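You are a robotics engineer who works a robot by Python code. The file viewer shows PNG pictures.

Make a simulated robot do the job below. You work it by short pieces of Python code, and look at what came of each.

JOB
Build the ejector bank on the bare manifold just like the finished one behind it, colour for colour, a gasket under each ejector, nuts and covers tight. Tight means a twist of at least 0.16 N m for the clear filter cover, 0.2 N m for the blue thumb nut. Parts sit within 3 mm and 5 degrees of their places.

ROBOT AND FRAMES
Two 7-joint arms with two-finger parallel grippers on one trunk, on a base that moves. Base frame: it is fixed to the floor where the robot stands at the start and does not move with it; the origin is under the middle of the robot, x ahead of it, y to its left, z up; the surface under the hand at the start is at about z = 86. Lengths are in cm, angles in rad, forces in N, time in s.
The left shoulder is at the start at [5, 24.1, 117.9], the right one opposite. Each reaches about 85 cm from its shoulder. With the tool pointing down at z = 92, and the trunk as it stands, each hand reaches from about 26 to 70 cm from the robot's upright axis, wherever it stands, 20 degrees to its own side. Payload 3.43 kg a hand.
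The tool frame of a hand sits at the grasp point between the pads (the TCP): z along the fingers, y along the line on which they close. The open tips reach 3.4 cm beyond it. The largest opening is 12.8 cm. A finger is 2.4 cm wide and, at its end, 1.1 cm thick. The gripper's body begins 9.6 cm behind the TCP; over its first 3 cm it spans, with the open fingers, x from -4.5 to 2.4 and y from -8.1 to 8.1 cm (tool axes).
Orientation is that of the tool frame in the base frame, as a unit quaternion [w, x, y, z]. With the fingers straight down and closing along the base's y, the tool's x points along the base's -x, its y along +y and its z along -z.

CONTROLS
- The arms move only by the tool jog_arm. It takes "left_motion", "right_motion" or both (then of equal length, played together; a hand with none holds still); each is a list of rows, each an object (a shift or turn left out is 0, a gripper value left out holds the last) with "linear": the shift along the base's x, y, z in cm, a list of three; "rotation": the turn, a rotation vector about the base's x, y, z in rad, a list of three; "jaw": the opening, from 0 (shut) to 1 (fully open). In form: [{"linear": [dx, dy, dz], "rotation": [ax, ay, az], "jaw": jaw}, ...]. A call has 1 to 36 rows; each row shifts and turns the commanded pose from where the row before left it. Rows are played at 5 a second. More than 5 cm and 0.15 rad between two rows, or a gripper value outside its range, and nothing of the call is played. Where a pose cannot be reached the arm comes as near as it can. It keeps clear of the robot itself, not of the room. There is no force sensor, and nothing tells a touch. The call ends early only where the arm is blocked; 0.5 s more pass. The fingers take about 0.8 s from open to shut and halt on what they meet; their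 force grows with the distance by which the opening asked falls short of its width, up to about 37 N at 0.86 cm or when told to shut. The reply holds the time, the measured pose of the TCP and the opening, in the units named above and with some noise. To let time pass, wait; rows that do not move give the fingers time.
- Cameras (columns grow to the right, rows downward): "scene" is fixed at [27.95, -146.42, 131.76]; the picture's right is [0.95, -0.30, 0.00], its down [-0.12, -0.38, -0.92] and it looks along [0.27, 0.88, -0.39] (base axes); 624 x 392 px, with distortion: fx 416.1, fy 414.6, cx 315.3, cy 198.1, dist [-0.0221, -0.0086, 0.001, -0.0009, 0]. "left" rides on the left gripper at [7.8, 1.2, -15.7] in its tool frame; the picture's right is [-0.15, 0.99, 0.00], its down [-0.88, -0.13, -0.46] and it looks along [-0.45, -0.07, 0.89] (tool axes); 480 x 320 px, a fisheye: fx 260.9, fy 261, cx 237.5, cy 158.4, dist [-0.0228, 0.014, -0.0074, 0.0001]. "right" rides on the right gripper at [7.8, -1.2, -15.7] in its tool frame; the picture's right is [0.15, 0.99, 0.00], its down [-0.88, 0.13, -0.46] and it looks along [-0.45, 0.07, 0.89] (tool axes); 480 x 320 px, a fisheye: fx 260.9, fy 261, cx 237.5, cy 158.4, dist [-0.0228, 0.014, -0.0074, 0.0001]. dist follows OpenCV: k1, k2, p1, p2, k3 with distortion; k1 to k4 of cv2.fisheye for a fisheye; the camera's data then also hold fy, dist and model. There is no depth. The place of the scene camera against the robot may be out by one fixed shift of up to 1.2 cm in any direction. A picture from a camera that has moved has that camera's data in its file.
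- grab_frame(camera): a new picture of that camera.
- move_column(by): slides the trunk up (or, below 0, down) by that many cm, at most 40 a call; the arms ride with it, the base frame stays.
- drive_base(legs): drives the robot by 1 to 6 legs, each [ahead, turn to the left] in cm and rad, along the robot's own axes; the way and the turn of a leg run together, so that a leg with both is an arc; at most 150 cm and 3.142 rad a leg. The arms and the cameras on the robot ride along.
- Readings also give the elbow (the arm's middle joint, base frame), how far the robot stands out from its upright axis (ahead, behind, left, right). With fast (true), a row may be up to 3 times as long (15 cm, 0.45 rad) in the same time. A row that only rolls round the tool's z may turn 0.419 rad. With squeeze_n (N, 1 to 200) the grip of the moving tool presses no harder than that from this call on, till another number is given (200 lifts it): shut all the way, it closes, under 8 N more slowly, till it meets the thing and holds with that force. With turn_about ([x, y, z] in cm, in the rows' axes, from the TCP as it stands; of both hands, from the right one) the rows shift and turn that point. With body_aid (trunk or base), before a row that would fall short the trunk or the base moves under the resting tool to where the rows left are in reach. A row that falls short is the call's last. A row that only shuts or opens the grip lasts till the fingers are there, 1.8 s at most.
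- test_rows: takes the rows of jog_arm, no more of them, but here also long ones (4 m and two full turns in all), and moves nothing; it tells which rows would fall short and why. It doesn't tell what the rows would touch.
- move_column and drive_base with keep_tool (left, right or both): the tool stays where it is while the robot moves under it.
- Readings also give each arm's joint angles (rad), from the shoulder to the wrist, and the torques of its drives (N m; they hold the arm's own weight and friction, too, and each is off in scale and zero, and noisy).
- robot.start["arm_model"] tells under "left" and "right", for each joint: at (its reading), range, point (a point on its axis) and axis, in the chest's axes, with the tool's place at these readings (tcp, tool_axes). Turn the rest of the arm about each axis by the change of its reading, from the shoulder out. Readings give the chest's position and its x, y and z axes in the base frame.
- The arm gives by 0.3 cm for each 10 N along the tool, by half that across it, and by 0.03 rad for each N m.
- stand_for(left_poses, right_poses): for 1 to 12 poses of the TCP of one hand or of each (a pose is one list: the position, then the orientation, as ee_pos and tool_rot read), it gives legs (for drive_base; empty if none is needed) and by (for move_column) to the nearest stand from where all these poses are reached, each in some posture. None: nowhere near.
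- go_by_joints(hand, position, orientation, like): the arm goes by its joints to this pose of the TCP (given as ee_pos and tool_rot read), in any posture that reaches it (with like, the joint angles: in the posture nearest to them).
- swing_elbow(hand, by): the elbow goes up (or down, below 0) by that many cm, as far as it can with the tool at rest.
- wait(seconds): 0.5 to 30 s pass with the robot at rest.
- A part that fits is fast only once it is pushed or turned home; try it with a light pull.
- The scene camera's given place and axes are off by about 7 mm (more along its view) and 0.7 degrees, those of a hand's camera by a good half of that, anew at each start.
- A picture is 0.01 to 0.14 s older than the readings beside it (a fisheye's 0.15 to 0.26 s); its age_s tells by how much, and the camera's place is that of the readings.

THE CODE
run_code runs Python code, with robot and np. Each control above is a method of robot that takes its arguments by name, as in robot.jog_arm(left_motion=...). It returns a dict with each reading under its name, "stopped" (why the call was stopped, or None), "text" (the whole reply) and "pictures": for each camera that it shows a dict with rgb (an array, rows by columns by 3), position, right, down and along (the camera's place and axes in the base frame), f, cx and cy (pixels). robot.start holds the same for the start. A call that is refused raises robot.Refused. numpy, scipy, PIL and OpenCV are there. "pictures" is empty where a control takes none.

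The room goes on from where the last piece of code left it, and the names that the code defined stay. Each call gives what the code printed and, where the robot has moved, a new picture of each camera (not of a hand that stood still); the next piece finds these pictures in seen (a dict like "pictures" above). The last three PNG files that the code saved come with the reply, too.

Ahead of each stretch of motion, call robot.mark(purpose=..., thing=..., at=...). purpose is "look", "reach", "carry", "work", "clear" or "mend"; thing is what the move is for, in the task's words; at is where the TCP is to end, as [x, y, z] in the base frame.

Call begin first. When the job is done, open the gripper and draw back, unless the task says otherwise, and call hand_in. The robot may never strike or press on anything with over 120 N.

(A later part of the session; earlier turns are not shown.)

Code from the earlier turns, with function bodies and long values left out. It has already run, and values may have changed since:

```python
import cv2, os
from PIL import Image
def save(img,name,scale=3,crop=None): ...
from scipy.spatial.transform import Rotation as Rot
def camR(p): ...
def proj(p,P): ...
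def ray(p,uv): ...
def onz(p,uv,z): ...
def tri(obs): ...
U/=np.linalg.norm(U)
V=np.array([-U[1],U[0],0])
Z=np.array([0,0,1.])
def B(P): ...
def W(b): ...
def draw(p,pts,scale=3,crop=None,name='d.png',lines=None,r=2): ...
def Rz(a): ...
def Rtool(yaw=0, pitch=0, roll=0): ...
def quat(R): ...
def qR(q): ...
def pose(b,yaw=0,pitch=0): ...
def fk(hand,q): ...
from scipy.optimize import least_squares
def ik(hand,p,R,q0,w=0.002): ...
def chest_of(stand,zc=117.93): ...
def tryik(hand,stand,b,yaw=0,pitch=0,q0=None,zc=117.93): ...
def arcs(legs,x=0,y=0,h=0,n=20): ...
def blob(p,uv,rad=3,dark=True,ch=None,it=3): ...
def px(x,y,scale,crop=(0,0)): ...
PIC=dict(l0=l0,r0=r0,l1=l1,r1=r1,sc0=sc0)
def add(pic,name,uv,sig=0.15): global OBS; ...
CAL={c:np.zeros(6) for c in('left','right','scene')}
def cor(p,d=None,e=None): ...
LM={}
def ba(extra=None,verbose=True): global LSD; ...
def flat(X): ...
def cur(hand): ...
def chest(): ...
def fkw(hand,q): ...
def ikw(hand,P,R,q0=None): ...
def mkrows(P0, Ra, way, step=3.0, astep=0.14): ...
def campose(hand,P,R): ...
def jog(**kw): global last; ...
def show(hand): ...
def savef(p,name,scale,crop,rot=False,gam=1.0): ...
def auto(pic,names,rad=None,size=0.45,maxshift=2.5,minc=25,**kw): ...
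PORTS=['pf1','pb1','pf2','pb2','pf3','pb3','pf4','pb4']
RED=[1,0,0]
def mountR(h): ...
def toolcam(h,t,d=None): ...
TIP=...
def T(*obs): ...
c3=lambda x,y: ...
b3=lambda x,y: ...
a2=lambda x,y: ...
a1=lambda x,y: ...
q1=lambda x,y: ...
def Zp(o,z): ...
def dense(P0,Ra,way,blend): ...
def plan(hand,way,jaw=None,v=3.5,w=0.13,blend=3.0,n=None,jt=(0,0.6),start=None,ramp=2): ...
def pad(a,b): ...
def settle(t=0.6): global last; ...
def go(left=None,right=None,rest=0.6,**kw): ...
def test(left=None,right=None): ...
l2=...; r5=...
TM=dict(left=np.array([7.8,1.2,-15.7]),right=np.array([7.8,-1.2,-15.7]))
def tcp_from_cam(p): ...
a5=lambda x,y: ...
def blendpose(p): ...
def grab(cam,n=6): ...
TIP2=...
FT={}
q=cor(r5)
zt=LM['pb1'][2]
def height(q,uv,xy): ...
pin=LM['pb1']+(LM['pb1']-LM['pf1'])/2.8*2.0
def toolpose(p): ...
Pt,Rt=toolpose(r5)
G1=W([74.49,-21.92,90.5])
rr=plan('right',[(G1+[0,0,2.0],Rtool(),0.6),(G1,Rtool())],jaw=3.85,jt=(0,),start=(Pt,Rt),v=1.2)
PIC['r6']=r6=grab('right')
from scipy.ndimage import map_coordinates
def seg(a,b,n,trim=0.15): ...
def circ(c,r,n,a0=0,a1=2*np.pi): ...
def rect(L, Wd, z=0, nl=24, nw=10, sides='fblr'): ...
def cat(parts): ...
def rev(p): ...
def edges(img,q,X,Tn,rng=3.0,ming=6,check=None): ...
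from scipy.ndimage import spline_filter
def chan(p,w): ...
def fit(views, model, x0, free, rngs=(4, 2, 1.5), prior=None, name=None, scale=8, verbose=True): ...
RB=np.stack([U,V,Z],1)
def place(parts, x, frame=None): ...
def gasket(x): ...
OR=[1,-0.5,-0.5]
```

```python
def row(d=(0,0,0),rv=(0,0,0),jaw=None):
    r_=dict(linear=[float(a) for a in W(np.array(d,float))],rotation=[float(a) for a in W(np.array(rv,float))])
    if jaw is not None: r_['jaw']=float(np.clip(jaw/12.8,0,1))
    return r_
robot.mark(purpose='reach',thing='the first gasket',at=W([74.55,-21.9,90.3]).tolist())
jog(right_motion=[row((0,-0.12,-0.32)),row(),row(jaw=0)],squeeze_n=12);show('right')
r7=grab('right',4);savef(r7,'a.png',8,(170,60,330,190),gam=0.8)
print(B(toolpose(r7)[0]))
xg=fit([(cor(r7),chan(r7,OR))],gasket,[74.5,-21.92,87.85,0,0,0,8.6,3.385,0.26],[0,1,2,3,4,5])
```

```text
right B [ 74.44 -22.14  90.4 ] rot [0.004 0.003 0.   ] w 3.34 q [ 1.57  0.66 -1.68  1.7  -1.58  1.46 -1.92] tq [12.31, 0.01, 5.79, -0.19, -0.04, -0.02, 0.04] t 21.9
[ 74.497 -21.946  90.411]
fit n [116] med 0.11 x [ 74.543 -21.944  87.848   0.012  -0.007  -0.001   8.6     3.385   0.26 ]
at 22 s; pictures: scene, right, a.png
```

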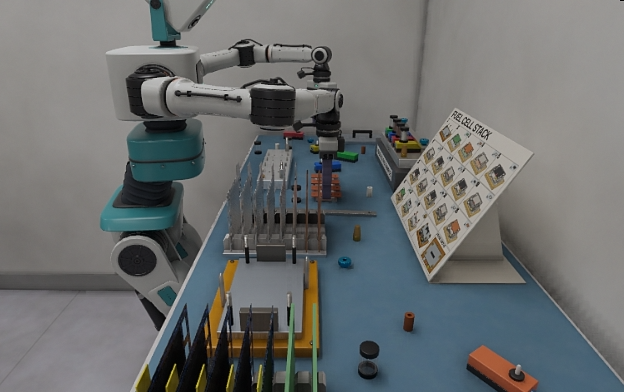

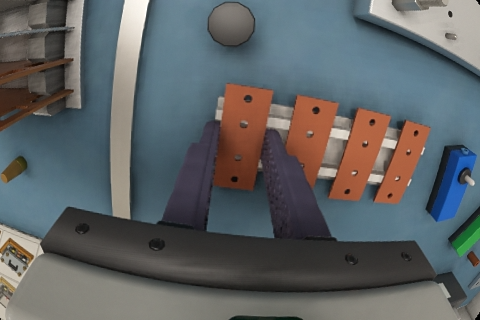

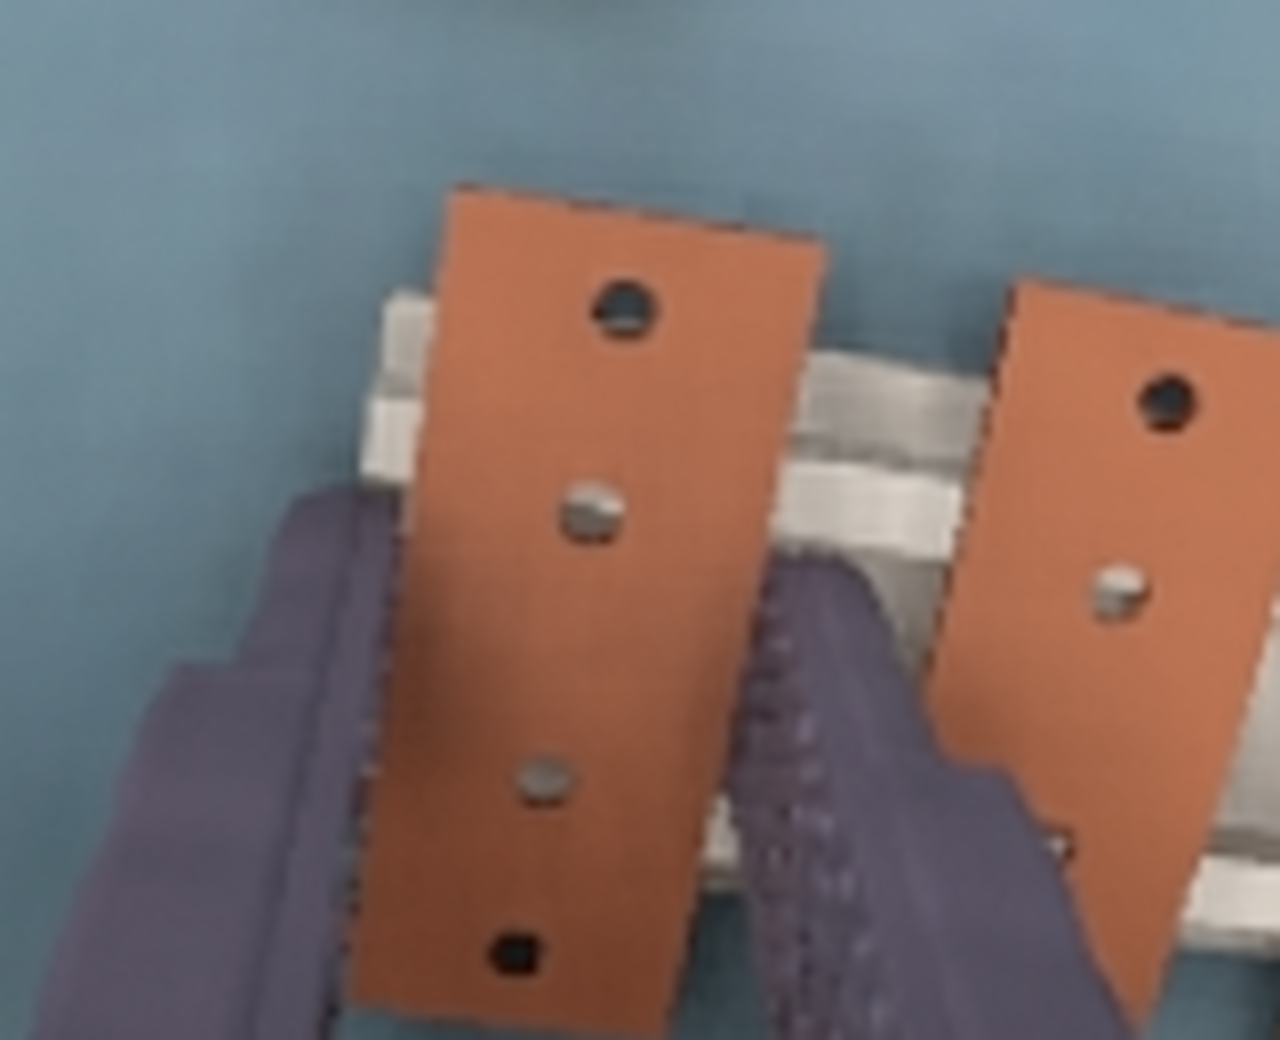

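```python
def hand_now(h):
    p=grab(h,1);return toolpose(p)
Pt,Rt=toolpose(r7)
tgt=W([58.55,-7.13,94.2])
robot.mark(purpose='carry',thing='the first gasket',at=W([58.6,-7.13,92.4]).tolist())
rr=plan('right',[(Pt+[0,0,4.5],Rt,2.5),(W([67,-9,97]),Rtool(),5),(tgt+[0,0,2.2],Rtool(),2),(tgt,Rtool())],start=(Pt,Rt),v=3)
if test(right=rr):
    go(right=rr)
    PIC['r8']=r8=grab('right',8);print(B(toolpose(r8)[0]))
    savef(r8,'a.png',4,(80,0,480,240),gam=0.9)
```

```text
12 every row is in reach
right B [58.5  -7.32 94.14] rot [0.004 0.003 0.   ] w 3.34 q [ 1.62  0.24 -1.61  1.92 -1.53  1.52 -1.28] tq [11.34, 0.62, 5.65, -0.4, -0.03, -0.03, 0.04] t 25.3
[58.53  -7.136 94.191]
at 25 s; pictures: scene, right, a.png
```

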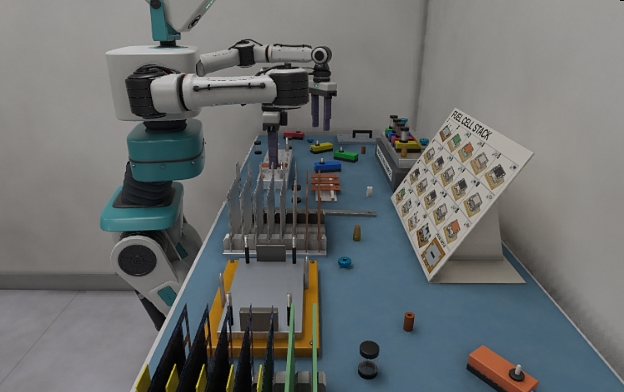

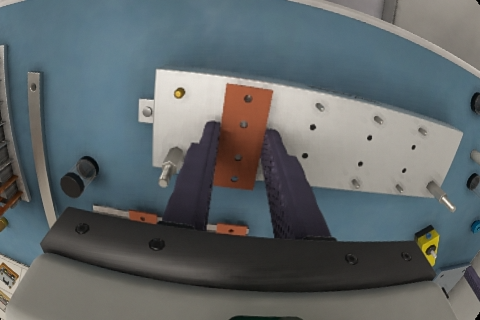

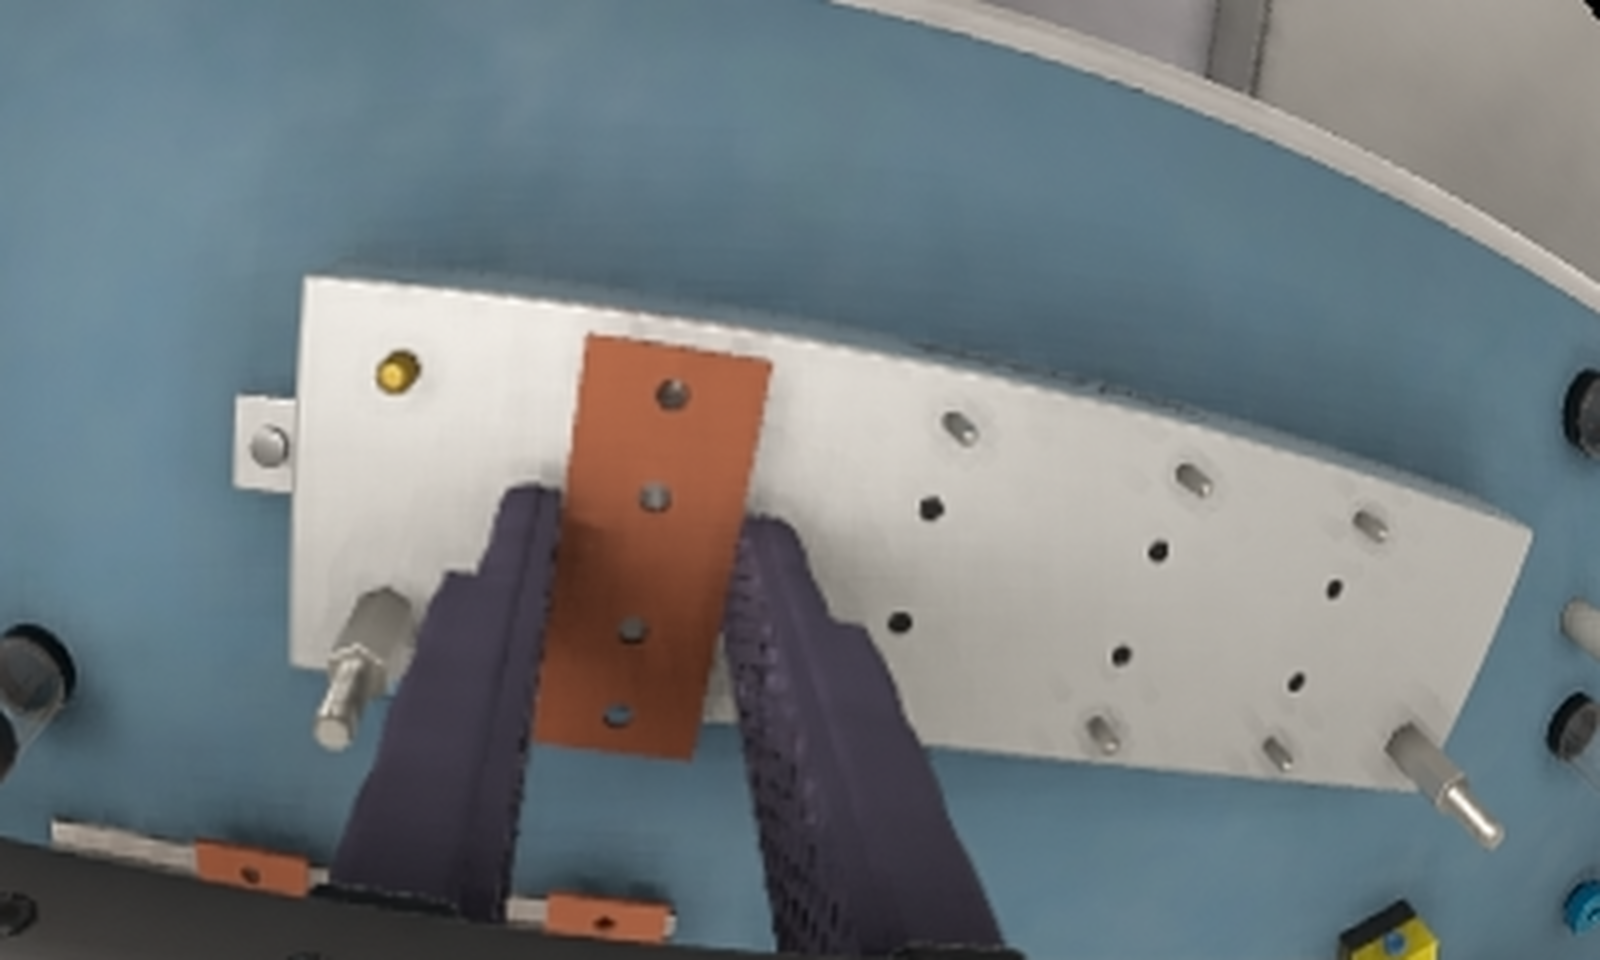

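```python
print(auto('r8',['pf2','pb2','pf3','pb3','pf4','pb4','barA'],minc=15,size=0.55))
s=ba(flat)
for n in PORTS:print(n,B(LM[n]))
PM={'p%s%d'%(a,i+1):np.array([u,6.0*i-9,0]) for i in range(4) for a,u in(('f',-1.4),('b',1.4))}
def manif(x,ports=PORTS,sides='fblr'):
    return place(cat(rect(x[6],x[7],0,nl=16,nw=60,sides=sides)+[rev(circ(PM[n],x[8],12)) for n in ports]),x)
xm0=np.array([58.59,1.85,89.3,0,0,0,9.0,33.7,0.23])
def lum_check(p,thr=140):
    g=p['f32']
    def c(e,n):
        a=g[int(round(e[1]-2.5*n[1])),int(round(e[0]-2.5*n[0]))];b=g[int(round(e[1]+2.5*n[1])),int(round(e[0]+2.5*n[0]))]
        return a.min()>thr and not(b[0]>b[2]+15) 
    return c
for k in('r8','l1','r2','r1'):
    p=PIC[k];ports=PORTS if k!='r8' else PORTS[2:]
    xm=fit([(cor(p),chan(p,RED),lum_check(p))],lambda x:manif(x,ports),xm0,[0,1,2,5,6,7,8],name='a.png' if k=='r8' else None,scale=4)
xg=fit([(cor(r8),chan(r8,OR))],gasket,[58.59,-7.13,91.6,0,0,0,8.6,3.385,0.26],[0,1,2,3,4,5],name='b.png')
print(B(toolpose(r8)[0]))
```

```text
[('pf2', [1.91, 1.32], 140, np.True_), ('pb2', [1.76, 1.11], 115, np.True_), ('pf3', [1.68, 1.29], 141, np.True_), ('pb3', [1.36, 1.24], 130, np.True_), ('pf4', [1.27, 1.29], 142, np.True_), ('pb4', [1.15, 1.3], 138, np.True_), ('barA', [1.22, 0.37], 49, np.True_)]
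left rot mrad [-4.396  0.601 -6.818] t [-0.13   0.74   0.132] sd [2.311 2.141 1.658] [0.156 0.196 0.185]
right rot mrad [1.927 2.284 2.459] t [-0.222  0.12  -0.015] sd [1.618 1.366 1.408] [0.146 0.161 0.183]
scene rot mrad [ 0. -0. -0.] t [ 0. -0. -0.] sd [10. 10. 10.] [0.8 0.8 0.8]
  l0 5 rms 0.17 max 0.38 barA e [-0.1  0.6  0.2] [-0.01  0.01 -0.01]
  l1 18 rms 0.09 max 0.35 covB e [ 0.2 -0.6 -0.2] [ 0.01 -0.    0.01]
  l2 2 rms 0.09 max 0.12 g4b e [-0.2 -0.2  0.1] [ 0.01 -0.01  0.  ]
  r0 10 rms 0.09 max 0.20 g2f e [ 1.2 -0.7 -0.7] [0.02 0.03 0.02]
  r1 14 rms 0.13 max 0.54 covB e [-0.3  0.  -1. ] [ 0.03 -0.   -0.04]
  r2 11 rms 0.11 max 0.33 covB e [ 1.4  0.5 -0.7] [-0.01  0.07  0.02]
  r4 14 rms 0.07 max 0.16 covD e [ 0.1  0.4 -0.3] [-0.02 -0.01  0.03]
  r5 13 rms 0.08 max 0.15 wh2 e [-0.  -0.4  0.5] [ 0.02  0.02 -0.03]
  r6 6 rms 0.03 max 0.06 pb1 e [0.1 0.2 0.3] [-0.01  0.    0.01]
  r8 7 rms 0.04 max 0.07 pb4 e [-1.4  0.7  0.6] [-0.04 -0.05 -0.03]
pf1 [57.343 -7.173 89.268]
pb1 [60.144 -7.18  89.269]
pf2 [57.352 -1.187 89.268]
pb2 [60.145 -1.191 89.269]
pf3 [57.362  4.808 89.27 ]
pb3 [60.159  4.799 89.269]
pf4 [57.366 10.805 89.269]
pb4 [60.177 10.803 89.269]
fit n [178] med 0.15 x [58.744  1.804 89.264  0.     0.     0.     9.064 33.424  0.264]
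fit n [240] med 0.10 x [58.756  1.816 89.16   0.     0.    -0.001  9.113 33.491  0.23 ]
fit n [240] med 0.08 x [58.76   1.802 89.256  0.     0.    -0.001  9.096 33.648  0.257]
fit n [212] med 0.06 x [58.755  1.831 89.254  0.     0.    -0.001  9.106 33.747  0.255]
fit n [116] med 0.11 x [58.671 -7.341 91.508 -0.004 -0.006 -0.003  8.6    3.385  0.26 ]
[58.506 -7.218 94.159]
at 25 s; pictures: a.png, b.png
```

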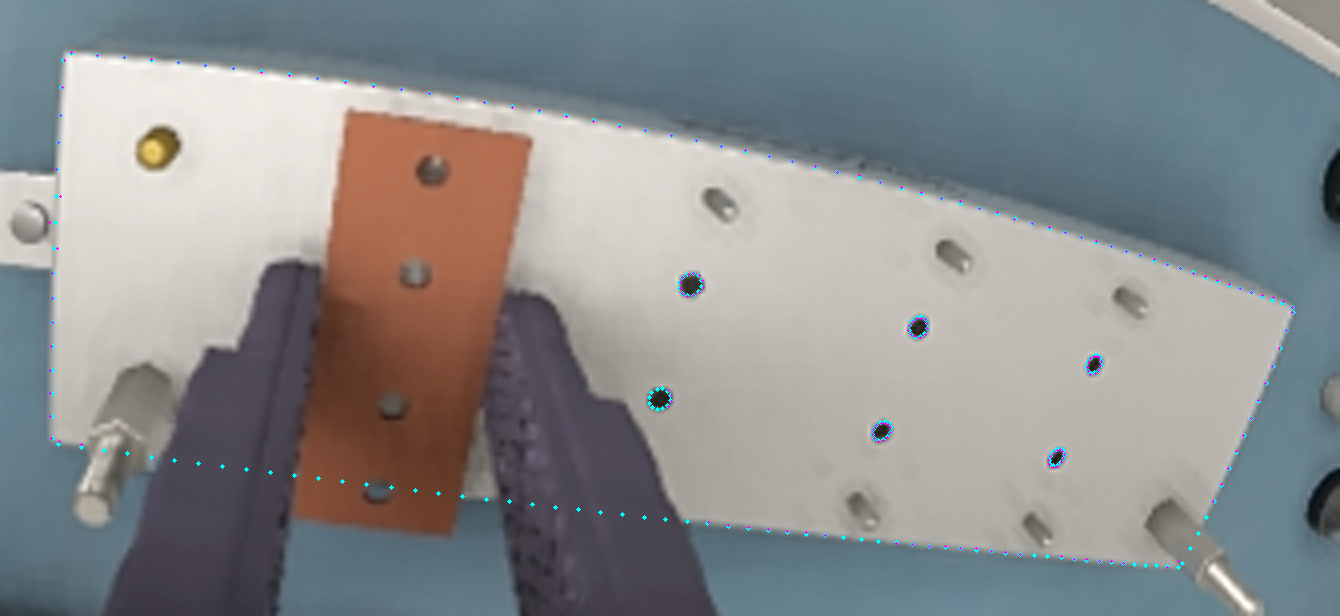

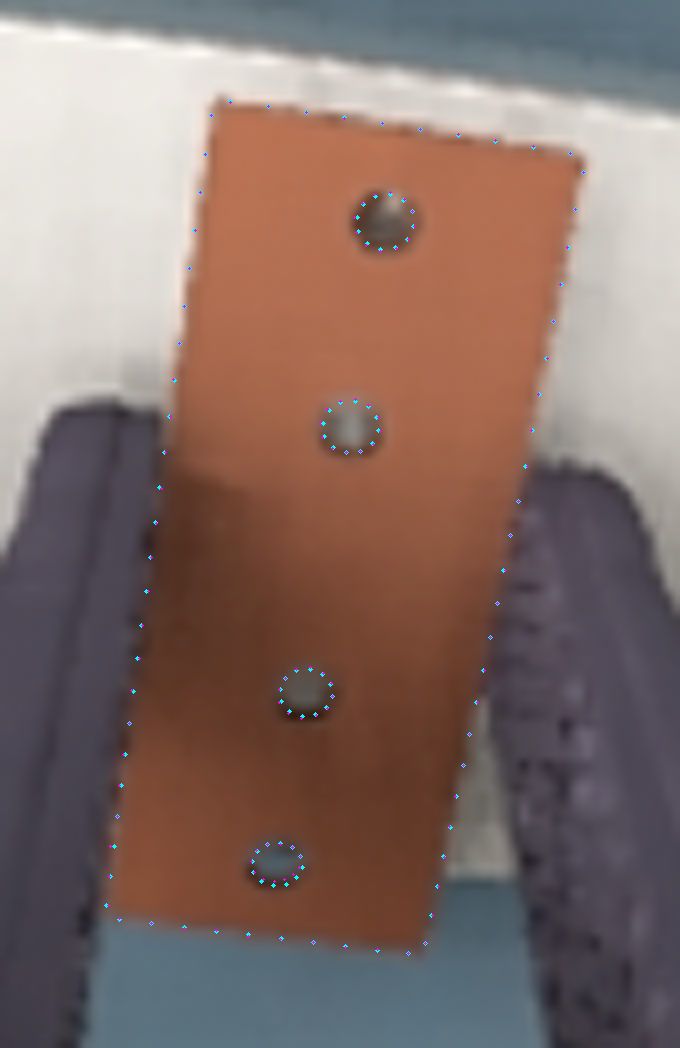

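```python
def updFT():
    for h in TIP:
        tc=toolcam(h,TM[h]+mountR(h)@CAL[h][3:])
        def f(x):
            P=[[x[0]+a*x[3],x[1]+b*(6.4+x[4]),x[2]] for a,b in[(1,-1),(-1,-1),(1,1),(-1,1)]]+[[x[0]+a*x[3],x[1]+b*(TIP2[h][1]/2+x[4]),x[2]] for a,b in TIP2[h][2]]
            return (proj(tc,P)-np.array(TIP[h]+TIP2[h][0])).ravel()
        FT[h]=least_squares(f,[0,0,3.4,1.1,0]).x
    print('FT',FT)
updFT()
XM=np.array([58.75,1.805,89.265,0,0,-0.0005,9.06,33.42,0.262])
def meas_manif(p,ports,sides='fblr',name=None,free=(0,1,2,5),thr=140):
    x0=XM.copy()
    if p['cam']=='left': x0[8]=0.25
    return fit([(cor(p),chan(p,RED),lum_check(p,thr))],lambda x:manif(x,ports,sides),x0,free,name=name,scale=4)
def station(xm,i): return xm[:3]+Rot.from_euler('xyz',xm[3:6]).apply([0,6.0*(i-1)-9,0])
def meas_gasket(p,name=None,dz=2.62):
    Pt,Rt=toolpose(p);b=B(Pt+Rt@[0,0,dz])
    return fit([(cor(p),chan(p,OR))],gasket,[*b,0,0,0,8.6,3.385,0.26],[0,1,2,3,4,5],rngs=(6,3,1.5),name=name)
robot.mark(purpose='carry',thing='the first gasket',at=W([58.6,-7.13,92.4]).tolist())
go(right=[row((0.073,0.145,-0.25),(0,0,0.002)),row((0,0,-0.25))])
r9=grab('right',6);xm=meas_manif(r9,PORTS[2:]);xg=meas_gasket(r9,'b.png');print('offset',station(xm,1)-xg[:3],xm[5]-xg[5])
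```

```text
FT {'right': array([-0.036,  0.043,  3.05 ,  1.061,  0.104]), 'left': array([-0.005, -0.032,  2.938,  1.097,  0.046])}
right B [58.62 -7.25 93.78] rot [0.004 0.003 0.   ] w 3.34 q [ 1.62  0.24 -1.62  1.91 -1.54  1.52 -1.29] tq [11.29, 0.49, 5.76, -0.33, -0.02, -0.02, 0.04] t 26.6
fit n [176] med 0.13 x [58.707  1.865 89.327  0.     0.     0.001  9.06  33.42   0.262]
fit n [116] med 0.10 x [58.772 -7.139 91.102 -0.002 -0.005 -0.002  8.6    3.385  0.26 ]
offset [-0.055  0.004 -1.774] 0.002940328529049749
at 27 s; pictures: scene, right, b.png
```

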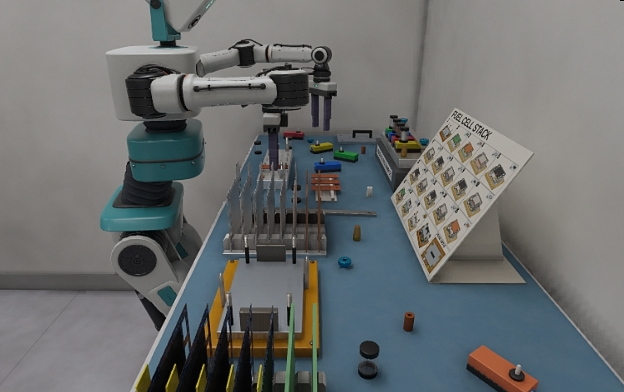

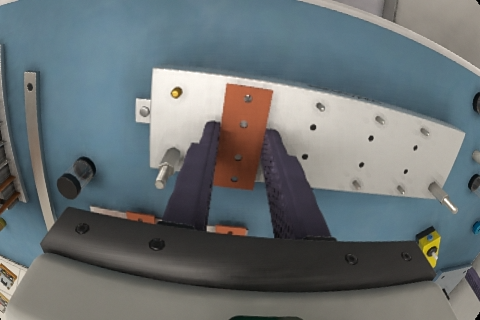

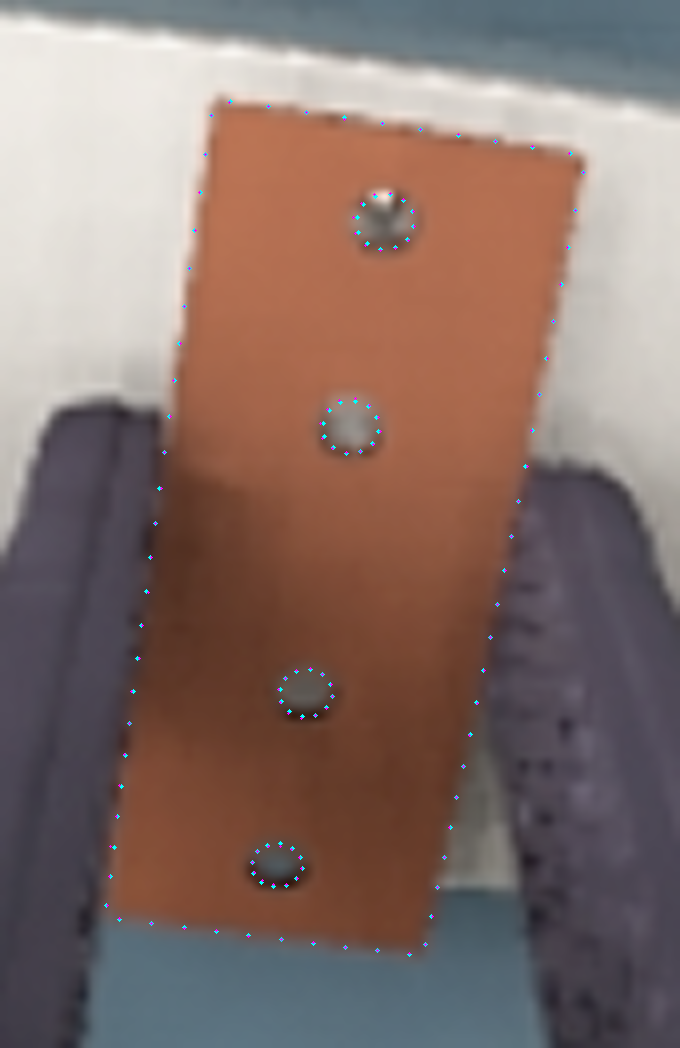

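```python
go(right=[row((-0.04,0,-0.25),(0,0,0.002)),row((0,0,-0.3)),row((0,0,-0.3)),row((0,0,-0.3))])
r10=grab('right',6);xm=meas_manif(r10,PORTS[2:]);xg=meas_gasket(r10);print('offset',station(xm,1)-xg[:3],xm[5]-xg[5])
savef(r10,'a.png',8,(170,60,330,200),gam=0.8)
```

```text
right B [58.58 -7.18 92.45] rot [0.004 0.003 0.   ] w 3.34 q [ 1.6   0.24 -1.64  1.91 -1.57  1.5  -1.28] tq [11.34, 0.35, 5.73, -0.08, 0.02, -0.02, 0.05] t 28.3
fit n [178] med 0.14 x [58.775  1.887 89.224  0.     0.     0.     9.06  33.42   0.262]
fit n [114] med 0.12 x [58.73  -7.107 89.828 -0.009 -0.002 -0.003  8.6    3.385  0.26 ]
offset [ 0.047 -0.007 -0.603] 0.002982591756635652
at 28 s; pictures: scene, right, a.png
```

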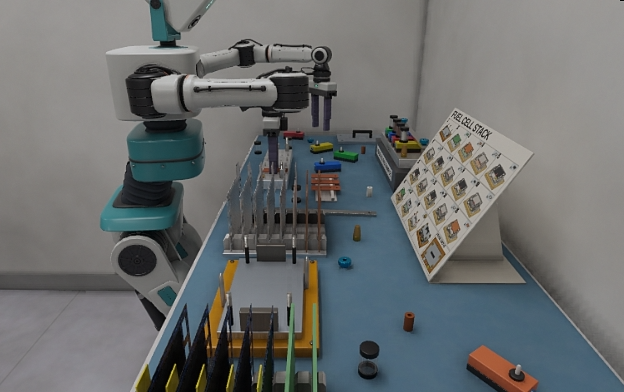

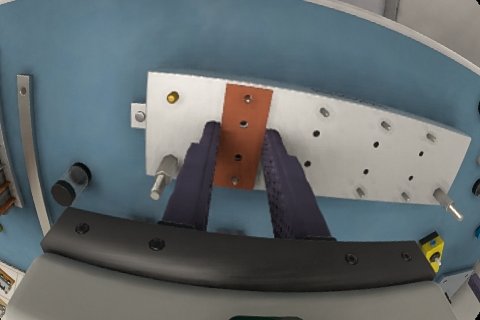

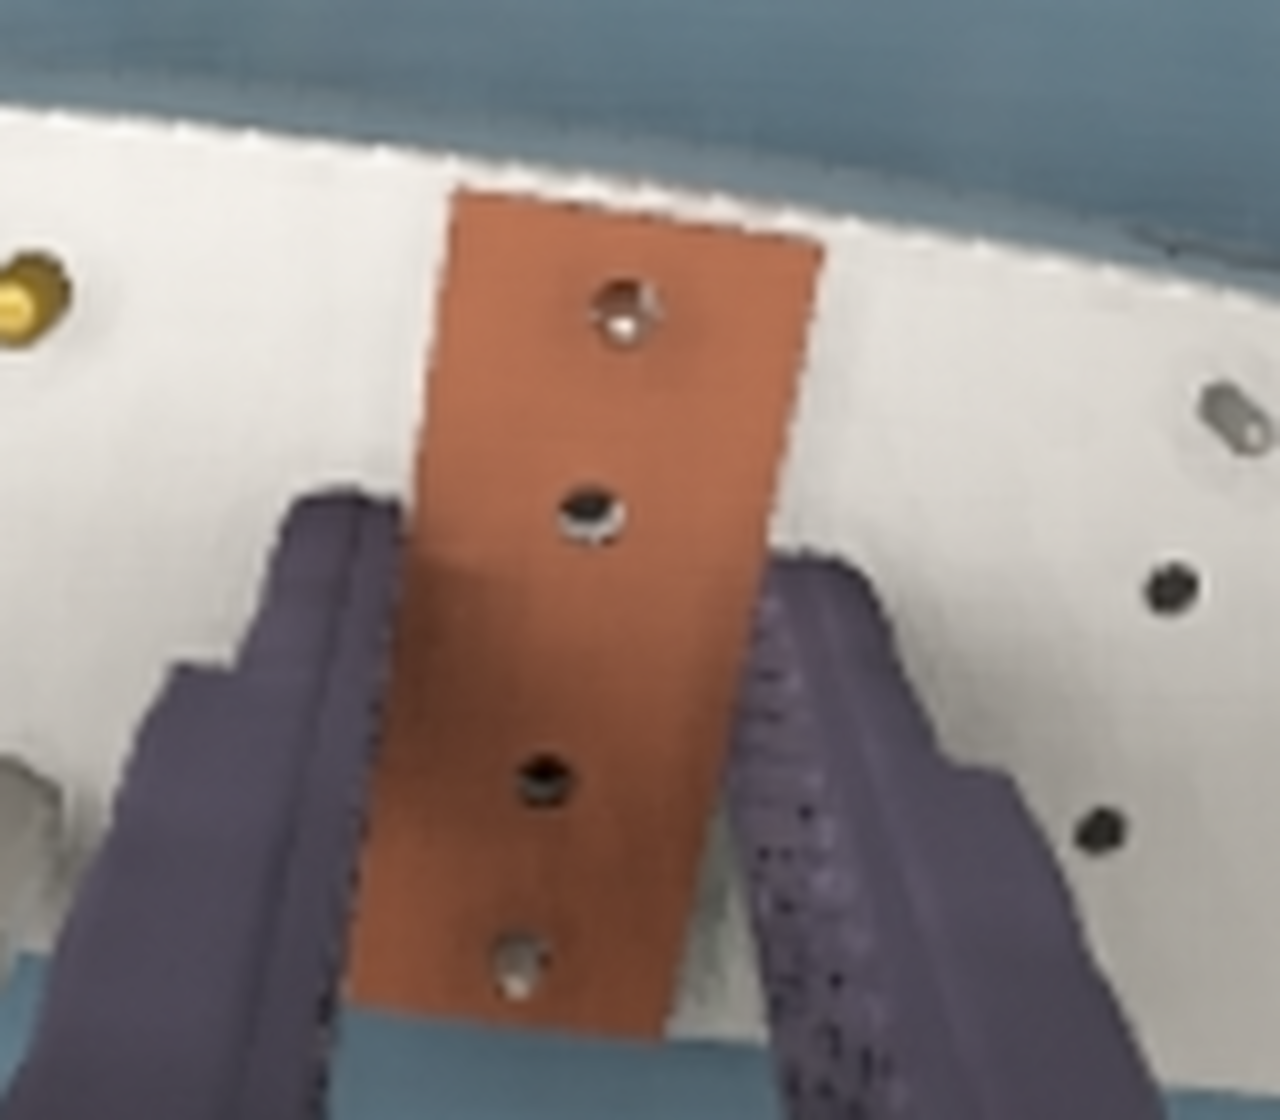

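```python
robot.mark(purpose='clear',thing='the first gasket',at=W([58.6,-7.13,92.4]).tolist())
jog(right_motion=[row(jaw=3.85)]);show('right')
r11=grab('right',6);xm=meas_manif(r11,PORTS[2:]);xg=meas_gasket(r11,dz=3.0);print('offset',station(xm,1)-xg[:3],xm[5]-xg[5])
savef(r11,'a.png',6,(170,60,330,200),gam=0.8)
def fit(views,model,x0,free,rngs=(4,2,1.5),prior=None,name=None,scale=8,verbose=True,ming=6):
    import inspect
    two=len([p for p in inspect.signature(model).parameters.values() if p.default is inspect._empty])>1
    M=(lambda x,v:model(x,v[0])) if two else (lambda x,v:model(x))
    x=np.array(x0,float);free=list(free)
    for rng in rngs:
        E=[edges(v[1],v[0],*M(x,v),rng,ming=ming,check=v[2] if len(v)>2 else None) for v in views]
        def f(z):
            y=x.copy();y[free]=z
            out=[((proj(v[0],M(y,v)[0][k])-e)*n).sum(1) for v,(k,e,n) in zip(views,E) if len(k)]
            if prior is not None: out.append(prior(y))
            return np.concatenate(out)
        s=least_squares(f,x[free],loss='cauchy',f_scale=0.35 if rng<3 else 0.8);x[free]=s.x
    if verbose: print('fit n',[len(e[0]) for e in E],'med %.2f'%np.median(np.abs(s.fun)),'x',x.round(3))
    if name:
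        tiles=[]
        for v,(k,e,n) in zip(views,E):
            uv=proj(v[0],M(x,v)[0]);c0=np.clip(uv.min(0).astype(int)-12,0,None);c1=uv.max(0).astype(int)+13
            im=np.clip(255*(v[0]['rgb'][c0[1]:c1[1],c0[0]:c1[0]]/255.)**0.8,0,255).astype(np.uint8);im=cv2.resize(im,None,fx=scale,fy=scale,interpolation=cv2.INTER_CUBIC)
            for a in uv: cv2.circle(im,tuple(int(round(t)) for t in (a-c0+0.5)*scale-0.5),2,(0,255,255),-1)
            for a in e: cv2.circle(im,tuple(int(round(t)) for t in (a-c0+0.5)*scale-0.5),1,(255,0,255),-1)
            tiles.append(im)
        H=max(t.shape[0] for t in tiles);Image.fromarray(np.hstack([np.pad(t,((0,H-t.shape[0]),(0,0),(0,0))) for t in tiles])).save(name)
    return x
def local_cam(x,q):
    return Rot.from_euler('xyz',x[3:6]).inv().apply(B(q['position'])-x[:3])
def ejector(x,q,sides='fblr',boss=True):
    # x: pose of the top face's centre, then L, W, height of the coloured part, boss u, boss radius, boss height
    L,Wd,hc,bu,br,bh=x[6:12];c=local_cam(x,q);parts=[]
    vis=dict(f=c[0]<-L/2,b=c[0]>L/2,r=c[1]<-Wd/2,l=c[1]>Wd/2)
    for s_ in sides: parts+=rect(L,Wd,-hc if vis[s_] else 0,sides=s_)
    if boss:
        a=np.arctan2(c[1],c[0]-bu)
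        parts+=[rev(circ((bu,0,0),br,10,a-1.3,a+1.3)),rev(circ((bu,0,bh),br,10,a+1.8,a+2*np.pi-1.8))]
    return place(cat(parts),x)
COL=dict(yellow=[0.5,0.5,-1],green=[-0.5,1,-0.5],blue=[-0.6,-0.4,1],red=[1,-0.7,-0.3])
for k in('l0','r0'): PIC[k]['f32']=PIC[k]['rgb'].astype(np.float32)
EJ={}
EJ['yellow']=fit([(cor(PIC[k]),chan(PIC[k],COL['yellow'])) for k in('l2','r4','r2','r1')],ejector,[74.3,26.3,89.1,0,0,0.61,8.6,3.4,1.8,-1.9,0.95,0.4],[0,1,2,5,6,7,8,9,10,11],rngs=(5,3,1.5),name='b.png')
EJ['green']=fit([(cor(PIC[k]),chan(PIC[k],COL['green'])) for k in('l2','r4','l1')],ejector,[83,15.6,89.1,0,0,-0.58,8.6,3.4,1.8,-1.9,0.95,0.4],[0,1,2,5,6,7,8,9,10,11],rngs=(5,3,1.5),name='c.png')
EJ['blue']=fit([(cor(PIC[k]),chan(PIC[k],COL['blue'])) for k in('l2','r4','l1','r5','r6')],ejector,[75.9,2.9,89.1,0,0,0.21,8.6,3.4,1.8,-1.9,0.95,0.4],[0,1,2,5,6,7,8,9,10,11],rngs=(5,3,1.5))
```

```text
right B [58.63 -7.19 92.46] rot [0.006 0.003 0.008] w 3.82 q [ 1.6   0.24 -1.64  1.91 -1.57  1.5  -1.29] tq [11.14, -0.5, 5.65, -0.12, -0.03, -0.03, 0.08] t 29.1
fit n [173] med 0.14 x [58.769  1.908 89.235  0.     0.     0.002  9.06  33.42   0.262]
fit n [113] med 0.09 x [58.858 -7.075 89.379 -0.002 -0.016  0.008  8.6    3.385  0.26 ]
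offset [-0.074 -0.017 -0.144] -0.006426407031748673
fit n [88, 82, 78, 78] med 0.13 x [74.467 26.056 89.115  0.     0.     0.588  8.431  3.365  1.609 -1.956  0.963  0.198]
fit n [84, 83, 87] med 0.10 x [83.137 15.327 89.082  0.     0.    -0.561  8.422  3.358  1.536 -1.981  0.915  0.467]
fit n [84, 88, 86, 84, 82] med 0.10 x [75.986  2.688 89.018  0.     0.     0.217  8.49   3.343  1.567 -1.963  0.881  0.513]
at 29 s; pictures: scene, right, a.png, b.png, c.png
```

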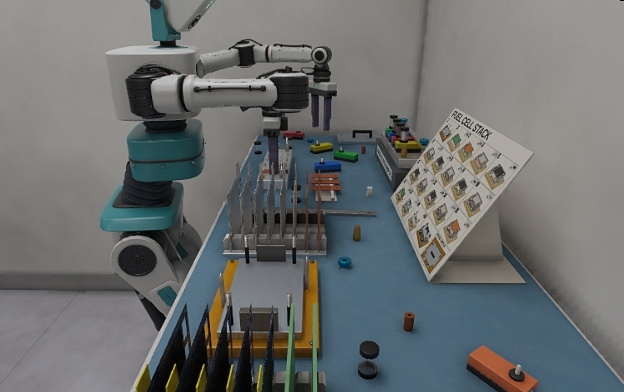

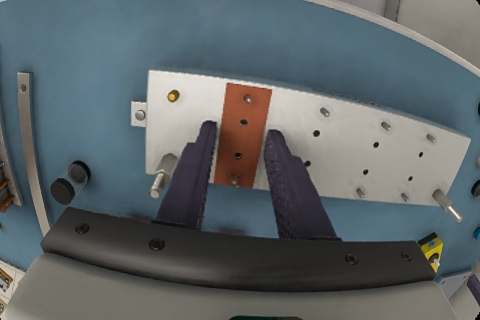

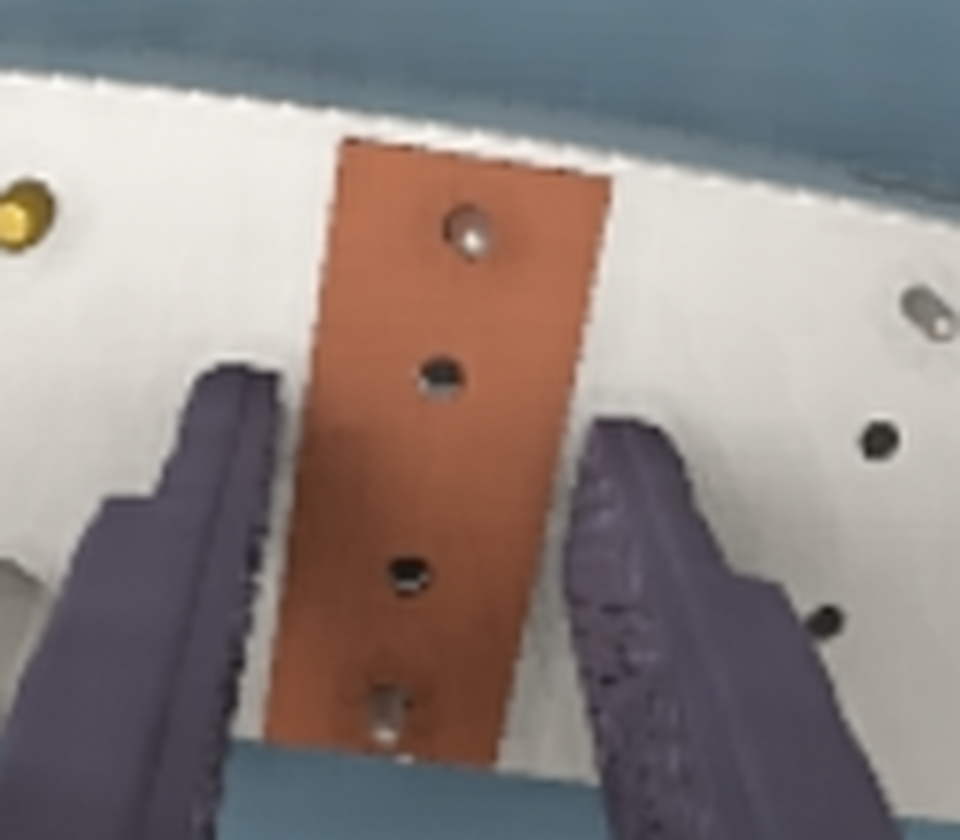

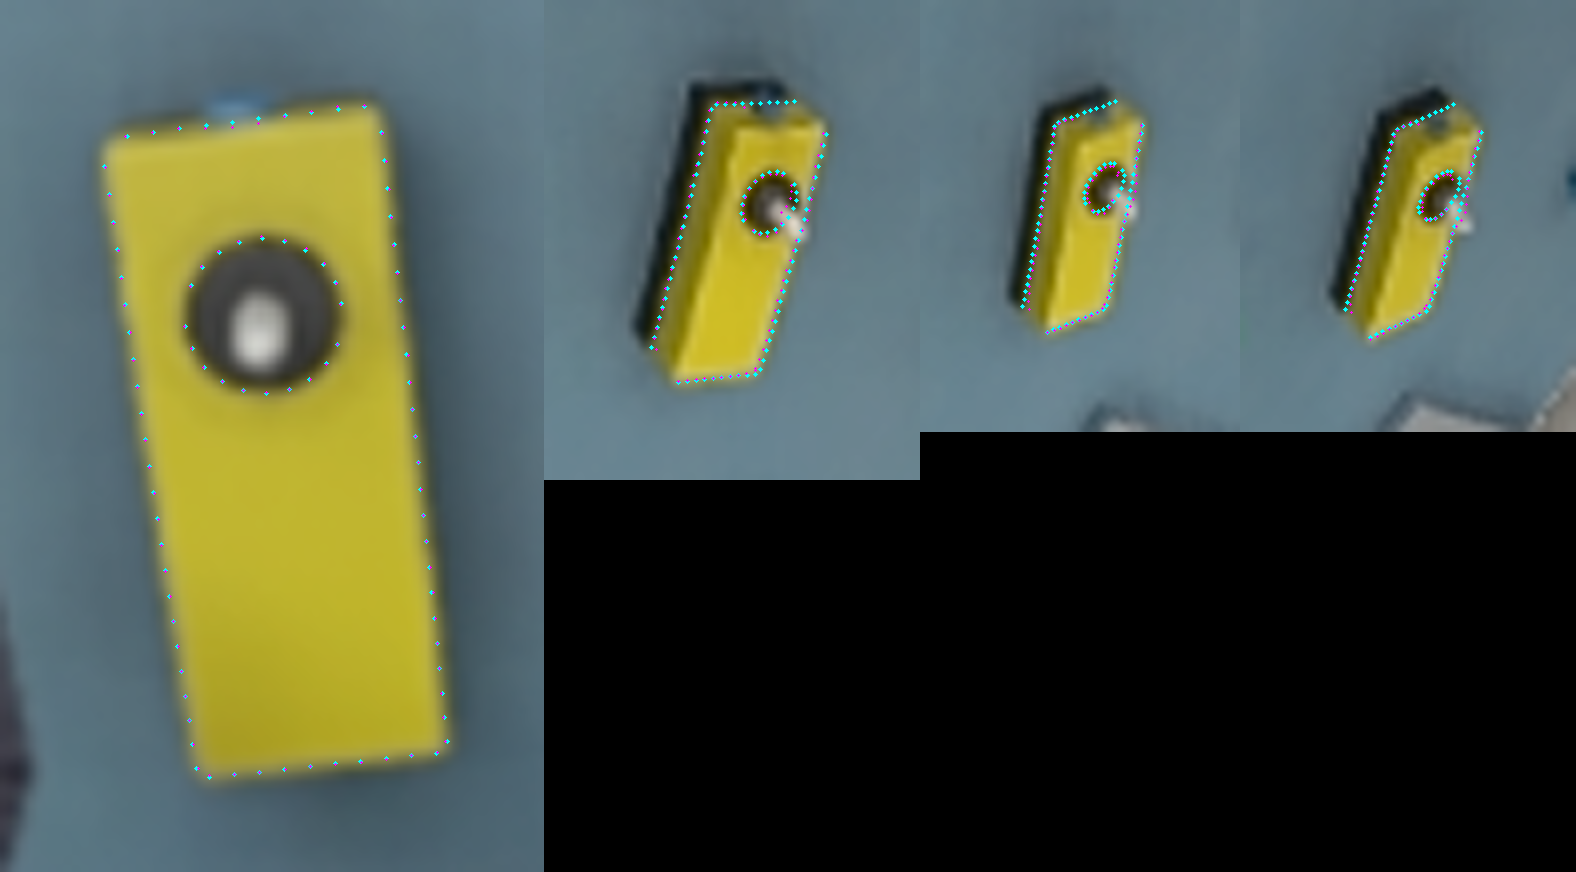

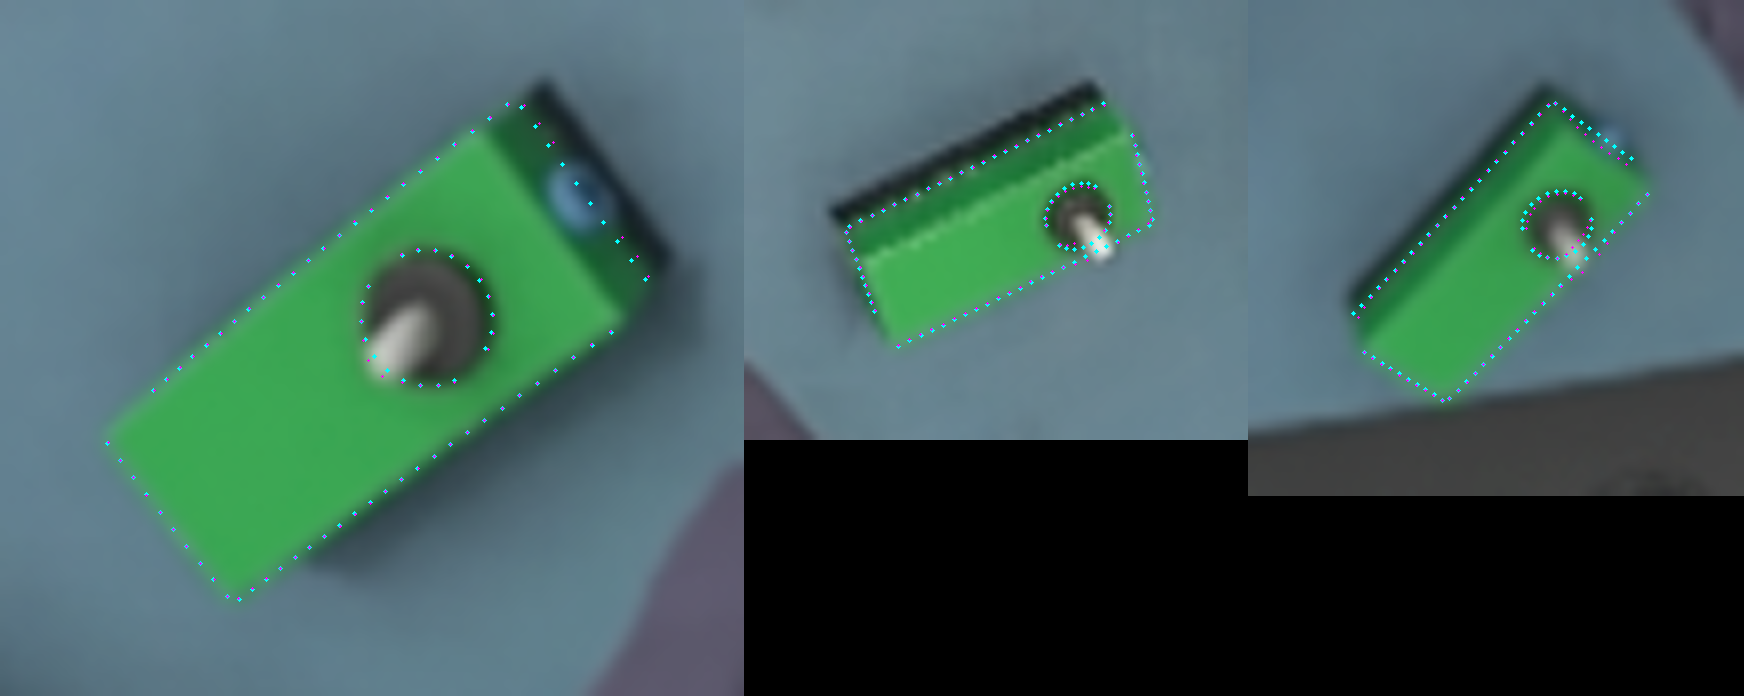

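```python
Pr,Rr=toolpose(r11);Pl_,Rl_=toolpose(l2)
print(B(Pl_))
y=EJ['yellow'];YG=W([y[0],y[1],90.2])
G2=W([74.6,-16.8,92.3])
rr=plan('right',[(Pr+[0,0,4.5],Rr,2),(W([67,-9,97.5]),Rtool(),4),(G2+[0,0,3],Rtool(),2),(G2,Rtool())],start=(Pr,Rr),v=3)
ll=plan('left',[(YG+[0,0,4],Rtool(y[5]),2),(YG,Rtool(y[5]))],start=(Pl_,Rl_),n=len(rr),jaw=4.8,jt=(0.1,))
if test(ll,rr):
    robot.mark(purpose='reach',thing='the yellow ejector (left hand) and the second gasket (right hand)',at=YG.tolist())
    go(ll,rr)
    PIC['r12']=r12=grab('right',6);PIC['l3']=l3=grab('left',8)
    print(B(toolpose(r12)[0]),B(toolpose(l3)[0]))
    xg=fit([(cor(r12),chan(r12,OR))],gasket,[74.6,-16.8,87.85,0,0,0,8.6,3.385,0.26],[0,1,2,5],rngs=(5,3,1.5),name='a.png')
    x0=np.r_[y[:6],8.45,3.36,1.57,-1.97,0.94,0.4]
    xe=fit([(cor(l3),chan(l3,COL['yellow']))],ejector,x0,[0,1,2,5],rngs=(5,3,1.5),name='b.png')
```

```text
[74.    26.326 98.529]
11 every row is in reach
left B [74.65 25.99 90.15] rot [-0.001  0.004  0.594] w 4.84 q [ 1.6   0.72 -1.77  1.24  1.66 -1.41  0.92] tq [15.39, 0.48, 5.22, -0.54, 0.03, -0.04, 0.02] t 32.2
right B [ 74.45 -16.87  92.38] rot [-0.002 -0.002 -0.006] w 3.82 q [ 1.57  0.51 -1.64  1.61 -1.58  1.51 -1.85] tq [13.19, -0.23, 5.94, -0.08, -0.03, 0.01, 0.03] t 32.2
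[ 74.533 -16.771  92.399] [74.662 25.997 90.22 ]
fit n [116] med 0.10 x [ 74.653 -16.717  87.97    0.      0.     -0.003   8.6     3.385   0.26 ]
fit n [87] med 0.12 x [74.573 26.092 89.155  0.     0.     0.589  8.45   3.36   1.57  -1.97   0.94   0.4  ]
at 32 s; pictures: scene, right, left, a.png, b.png
```

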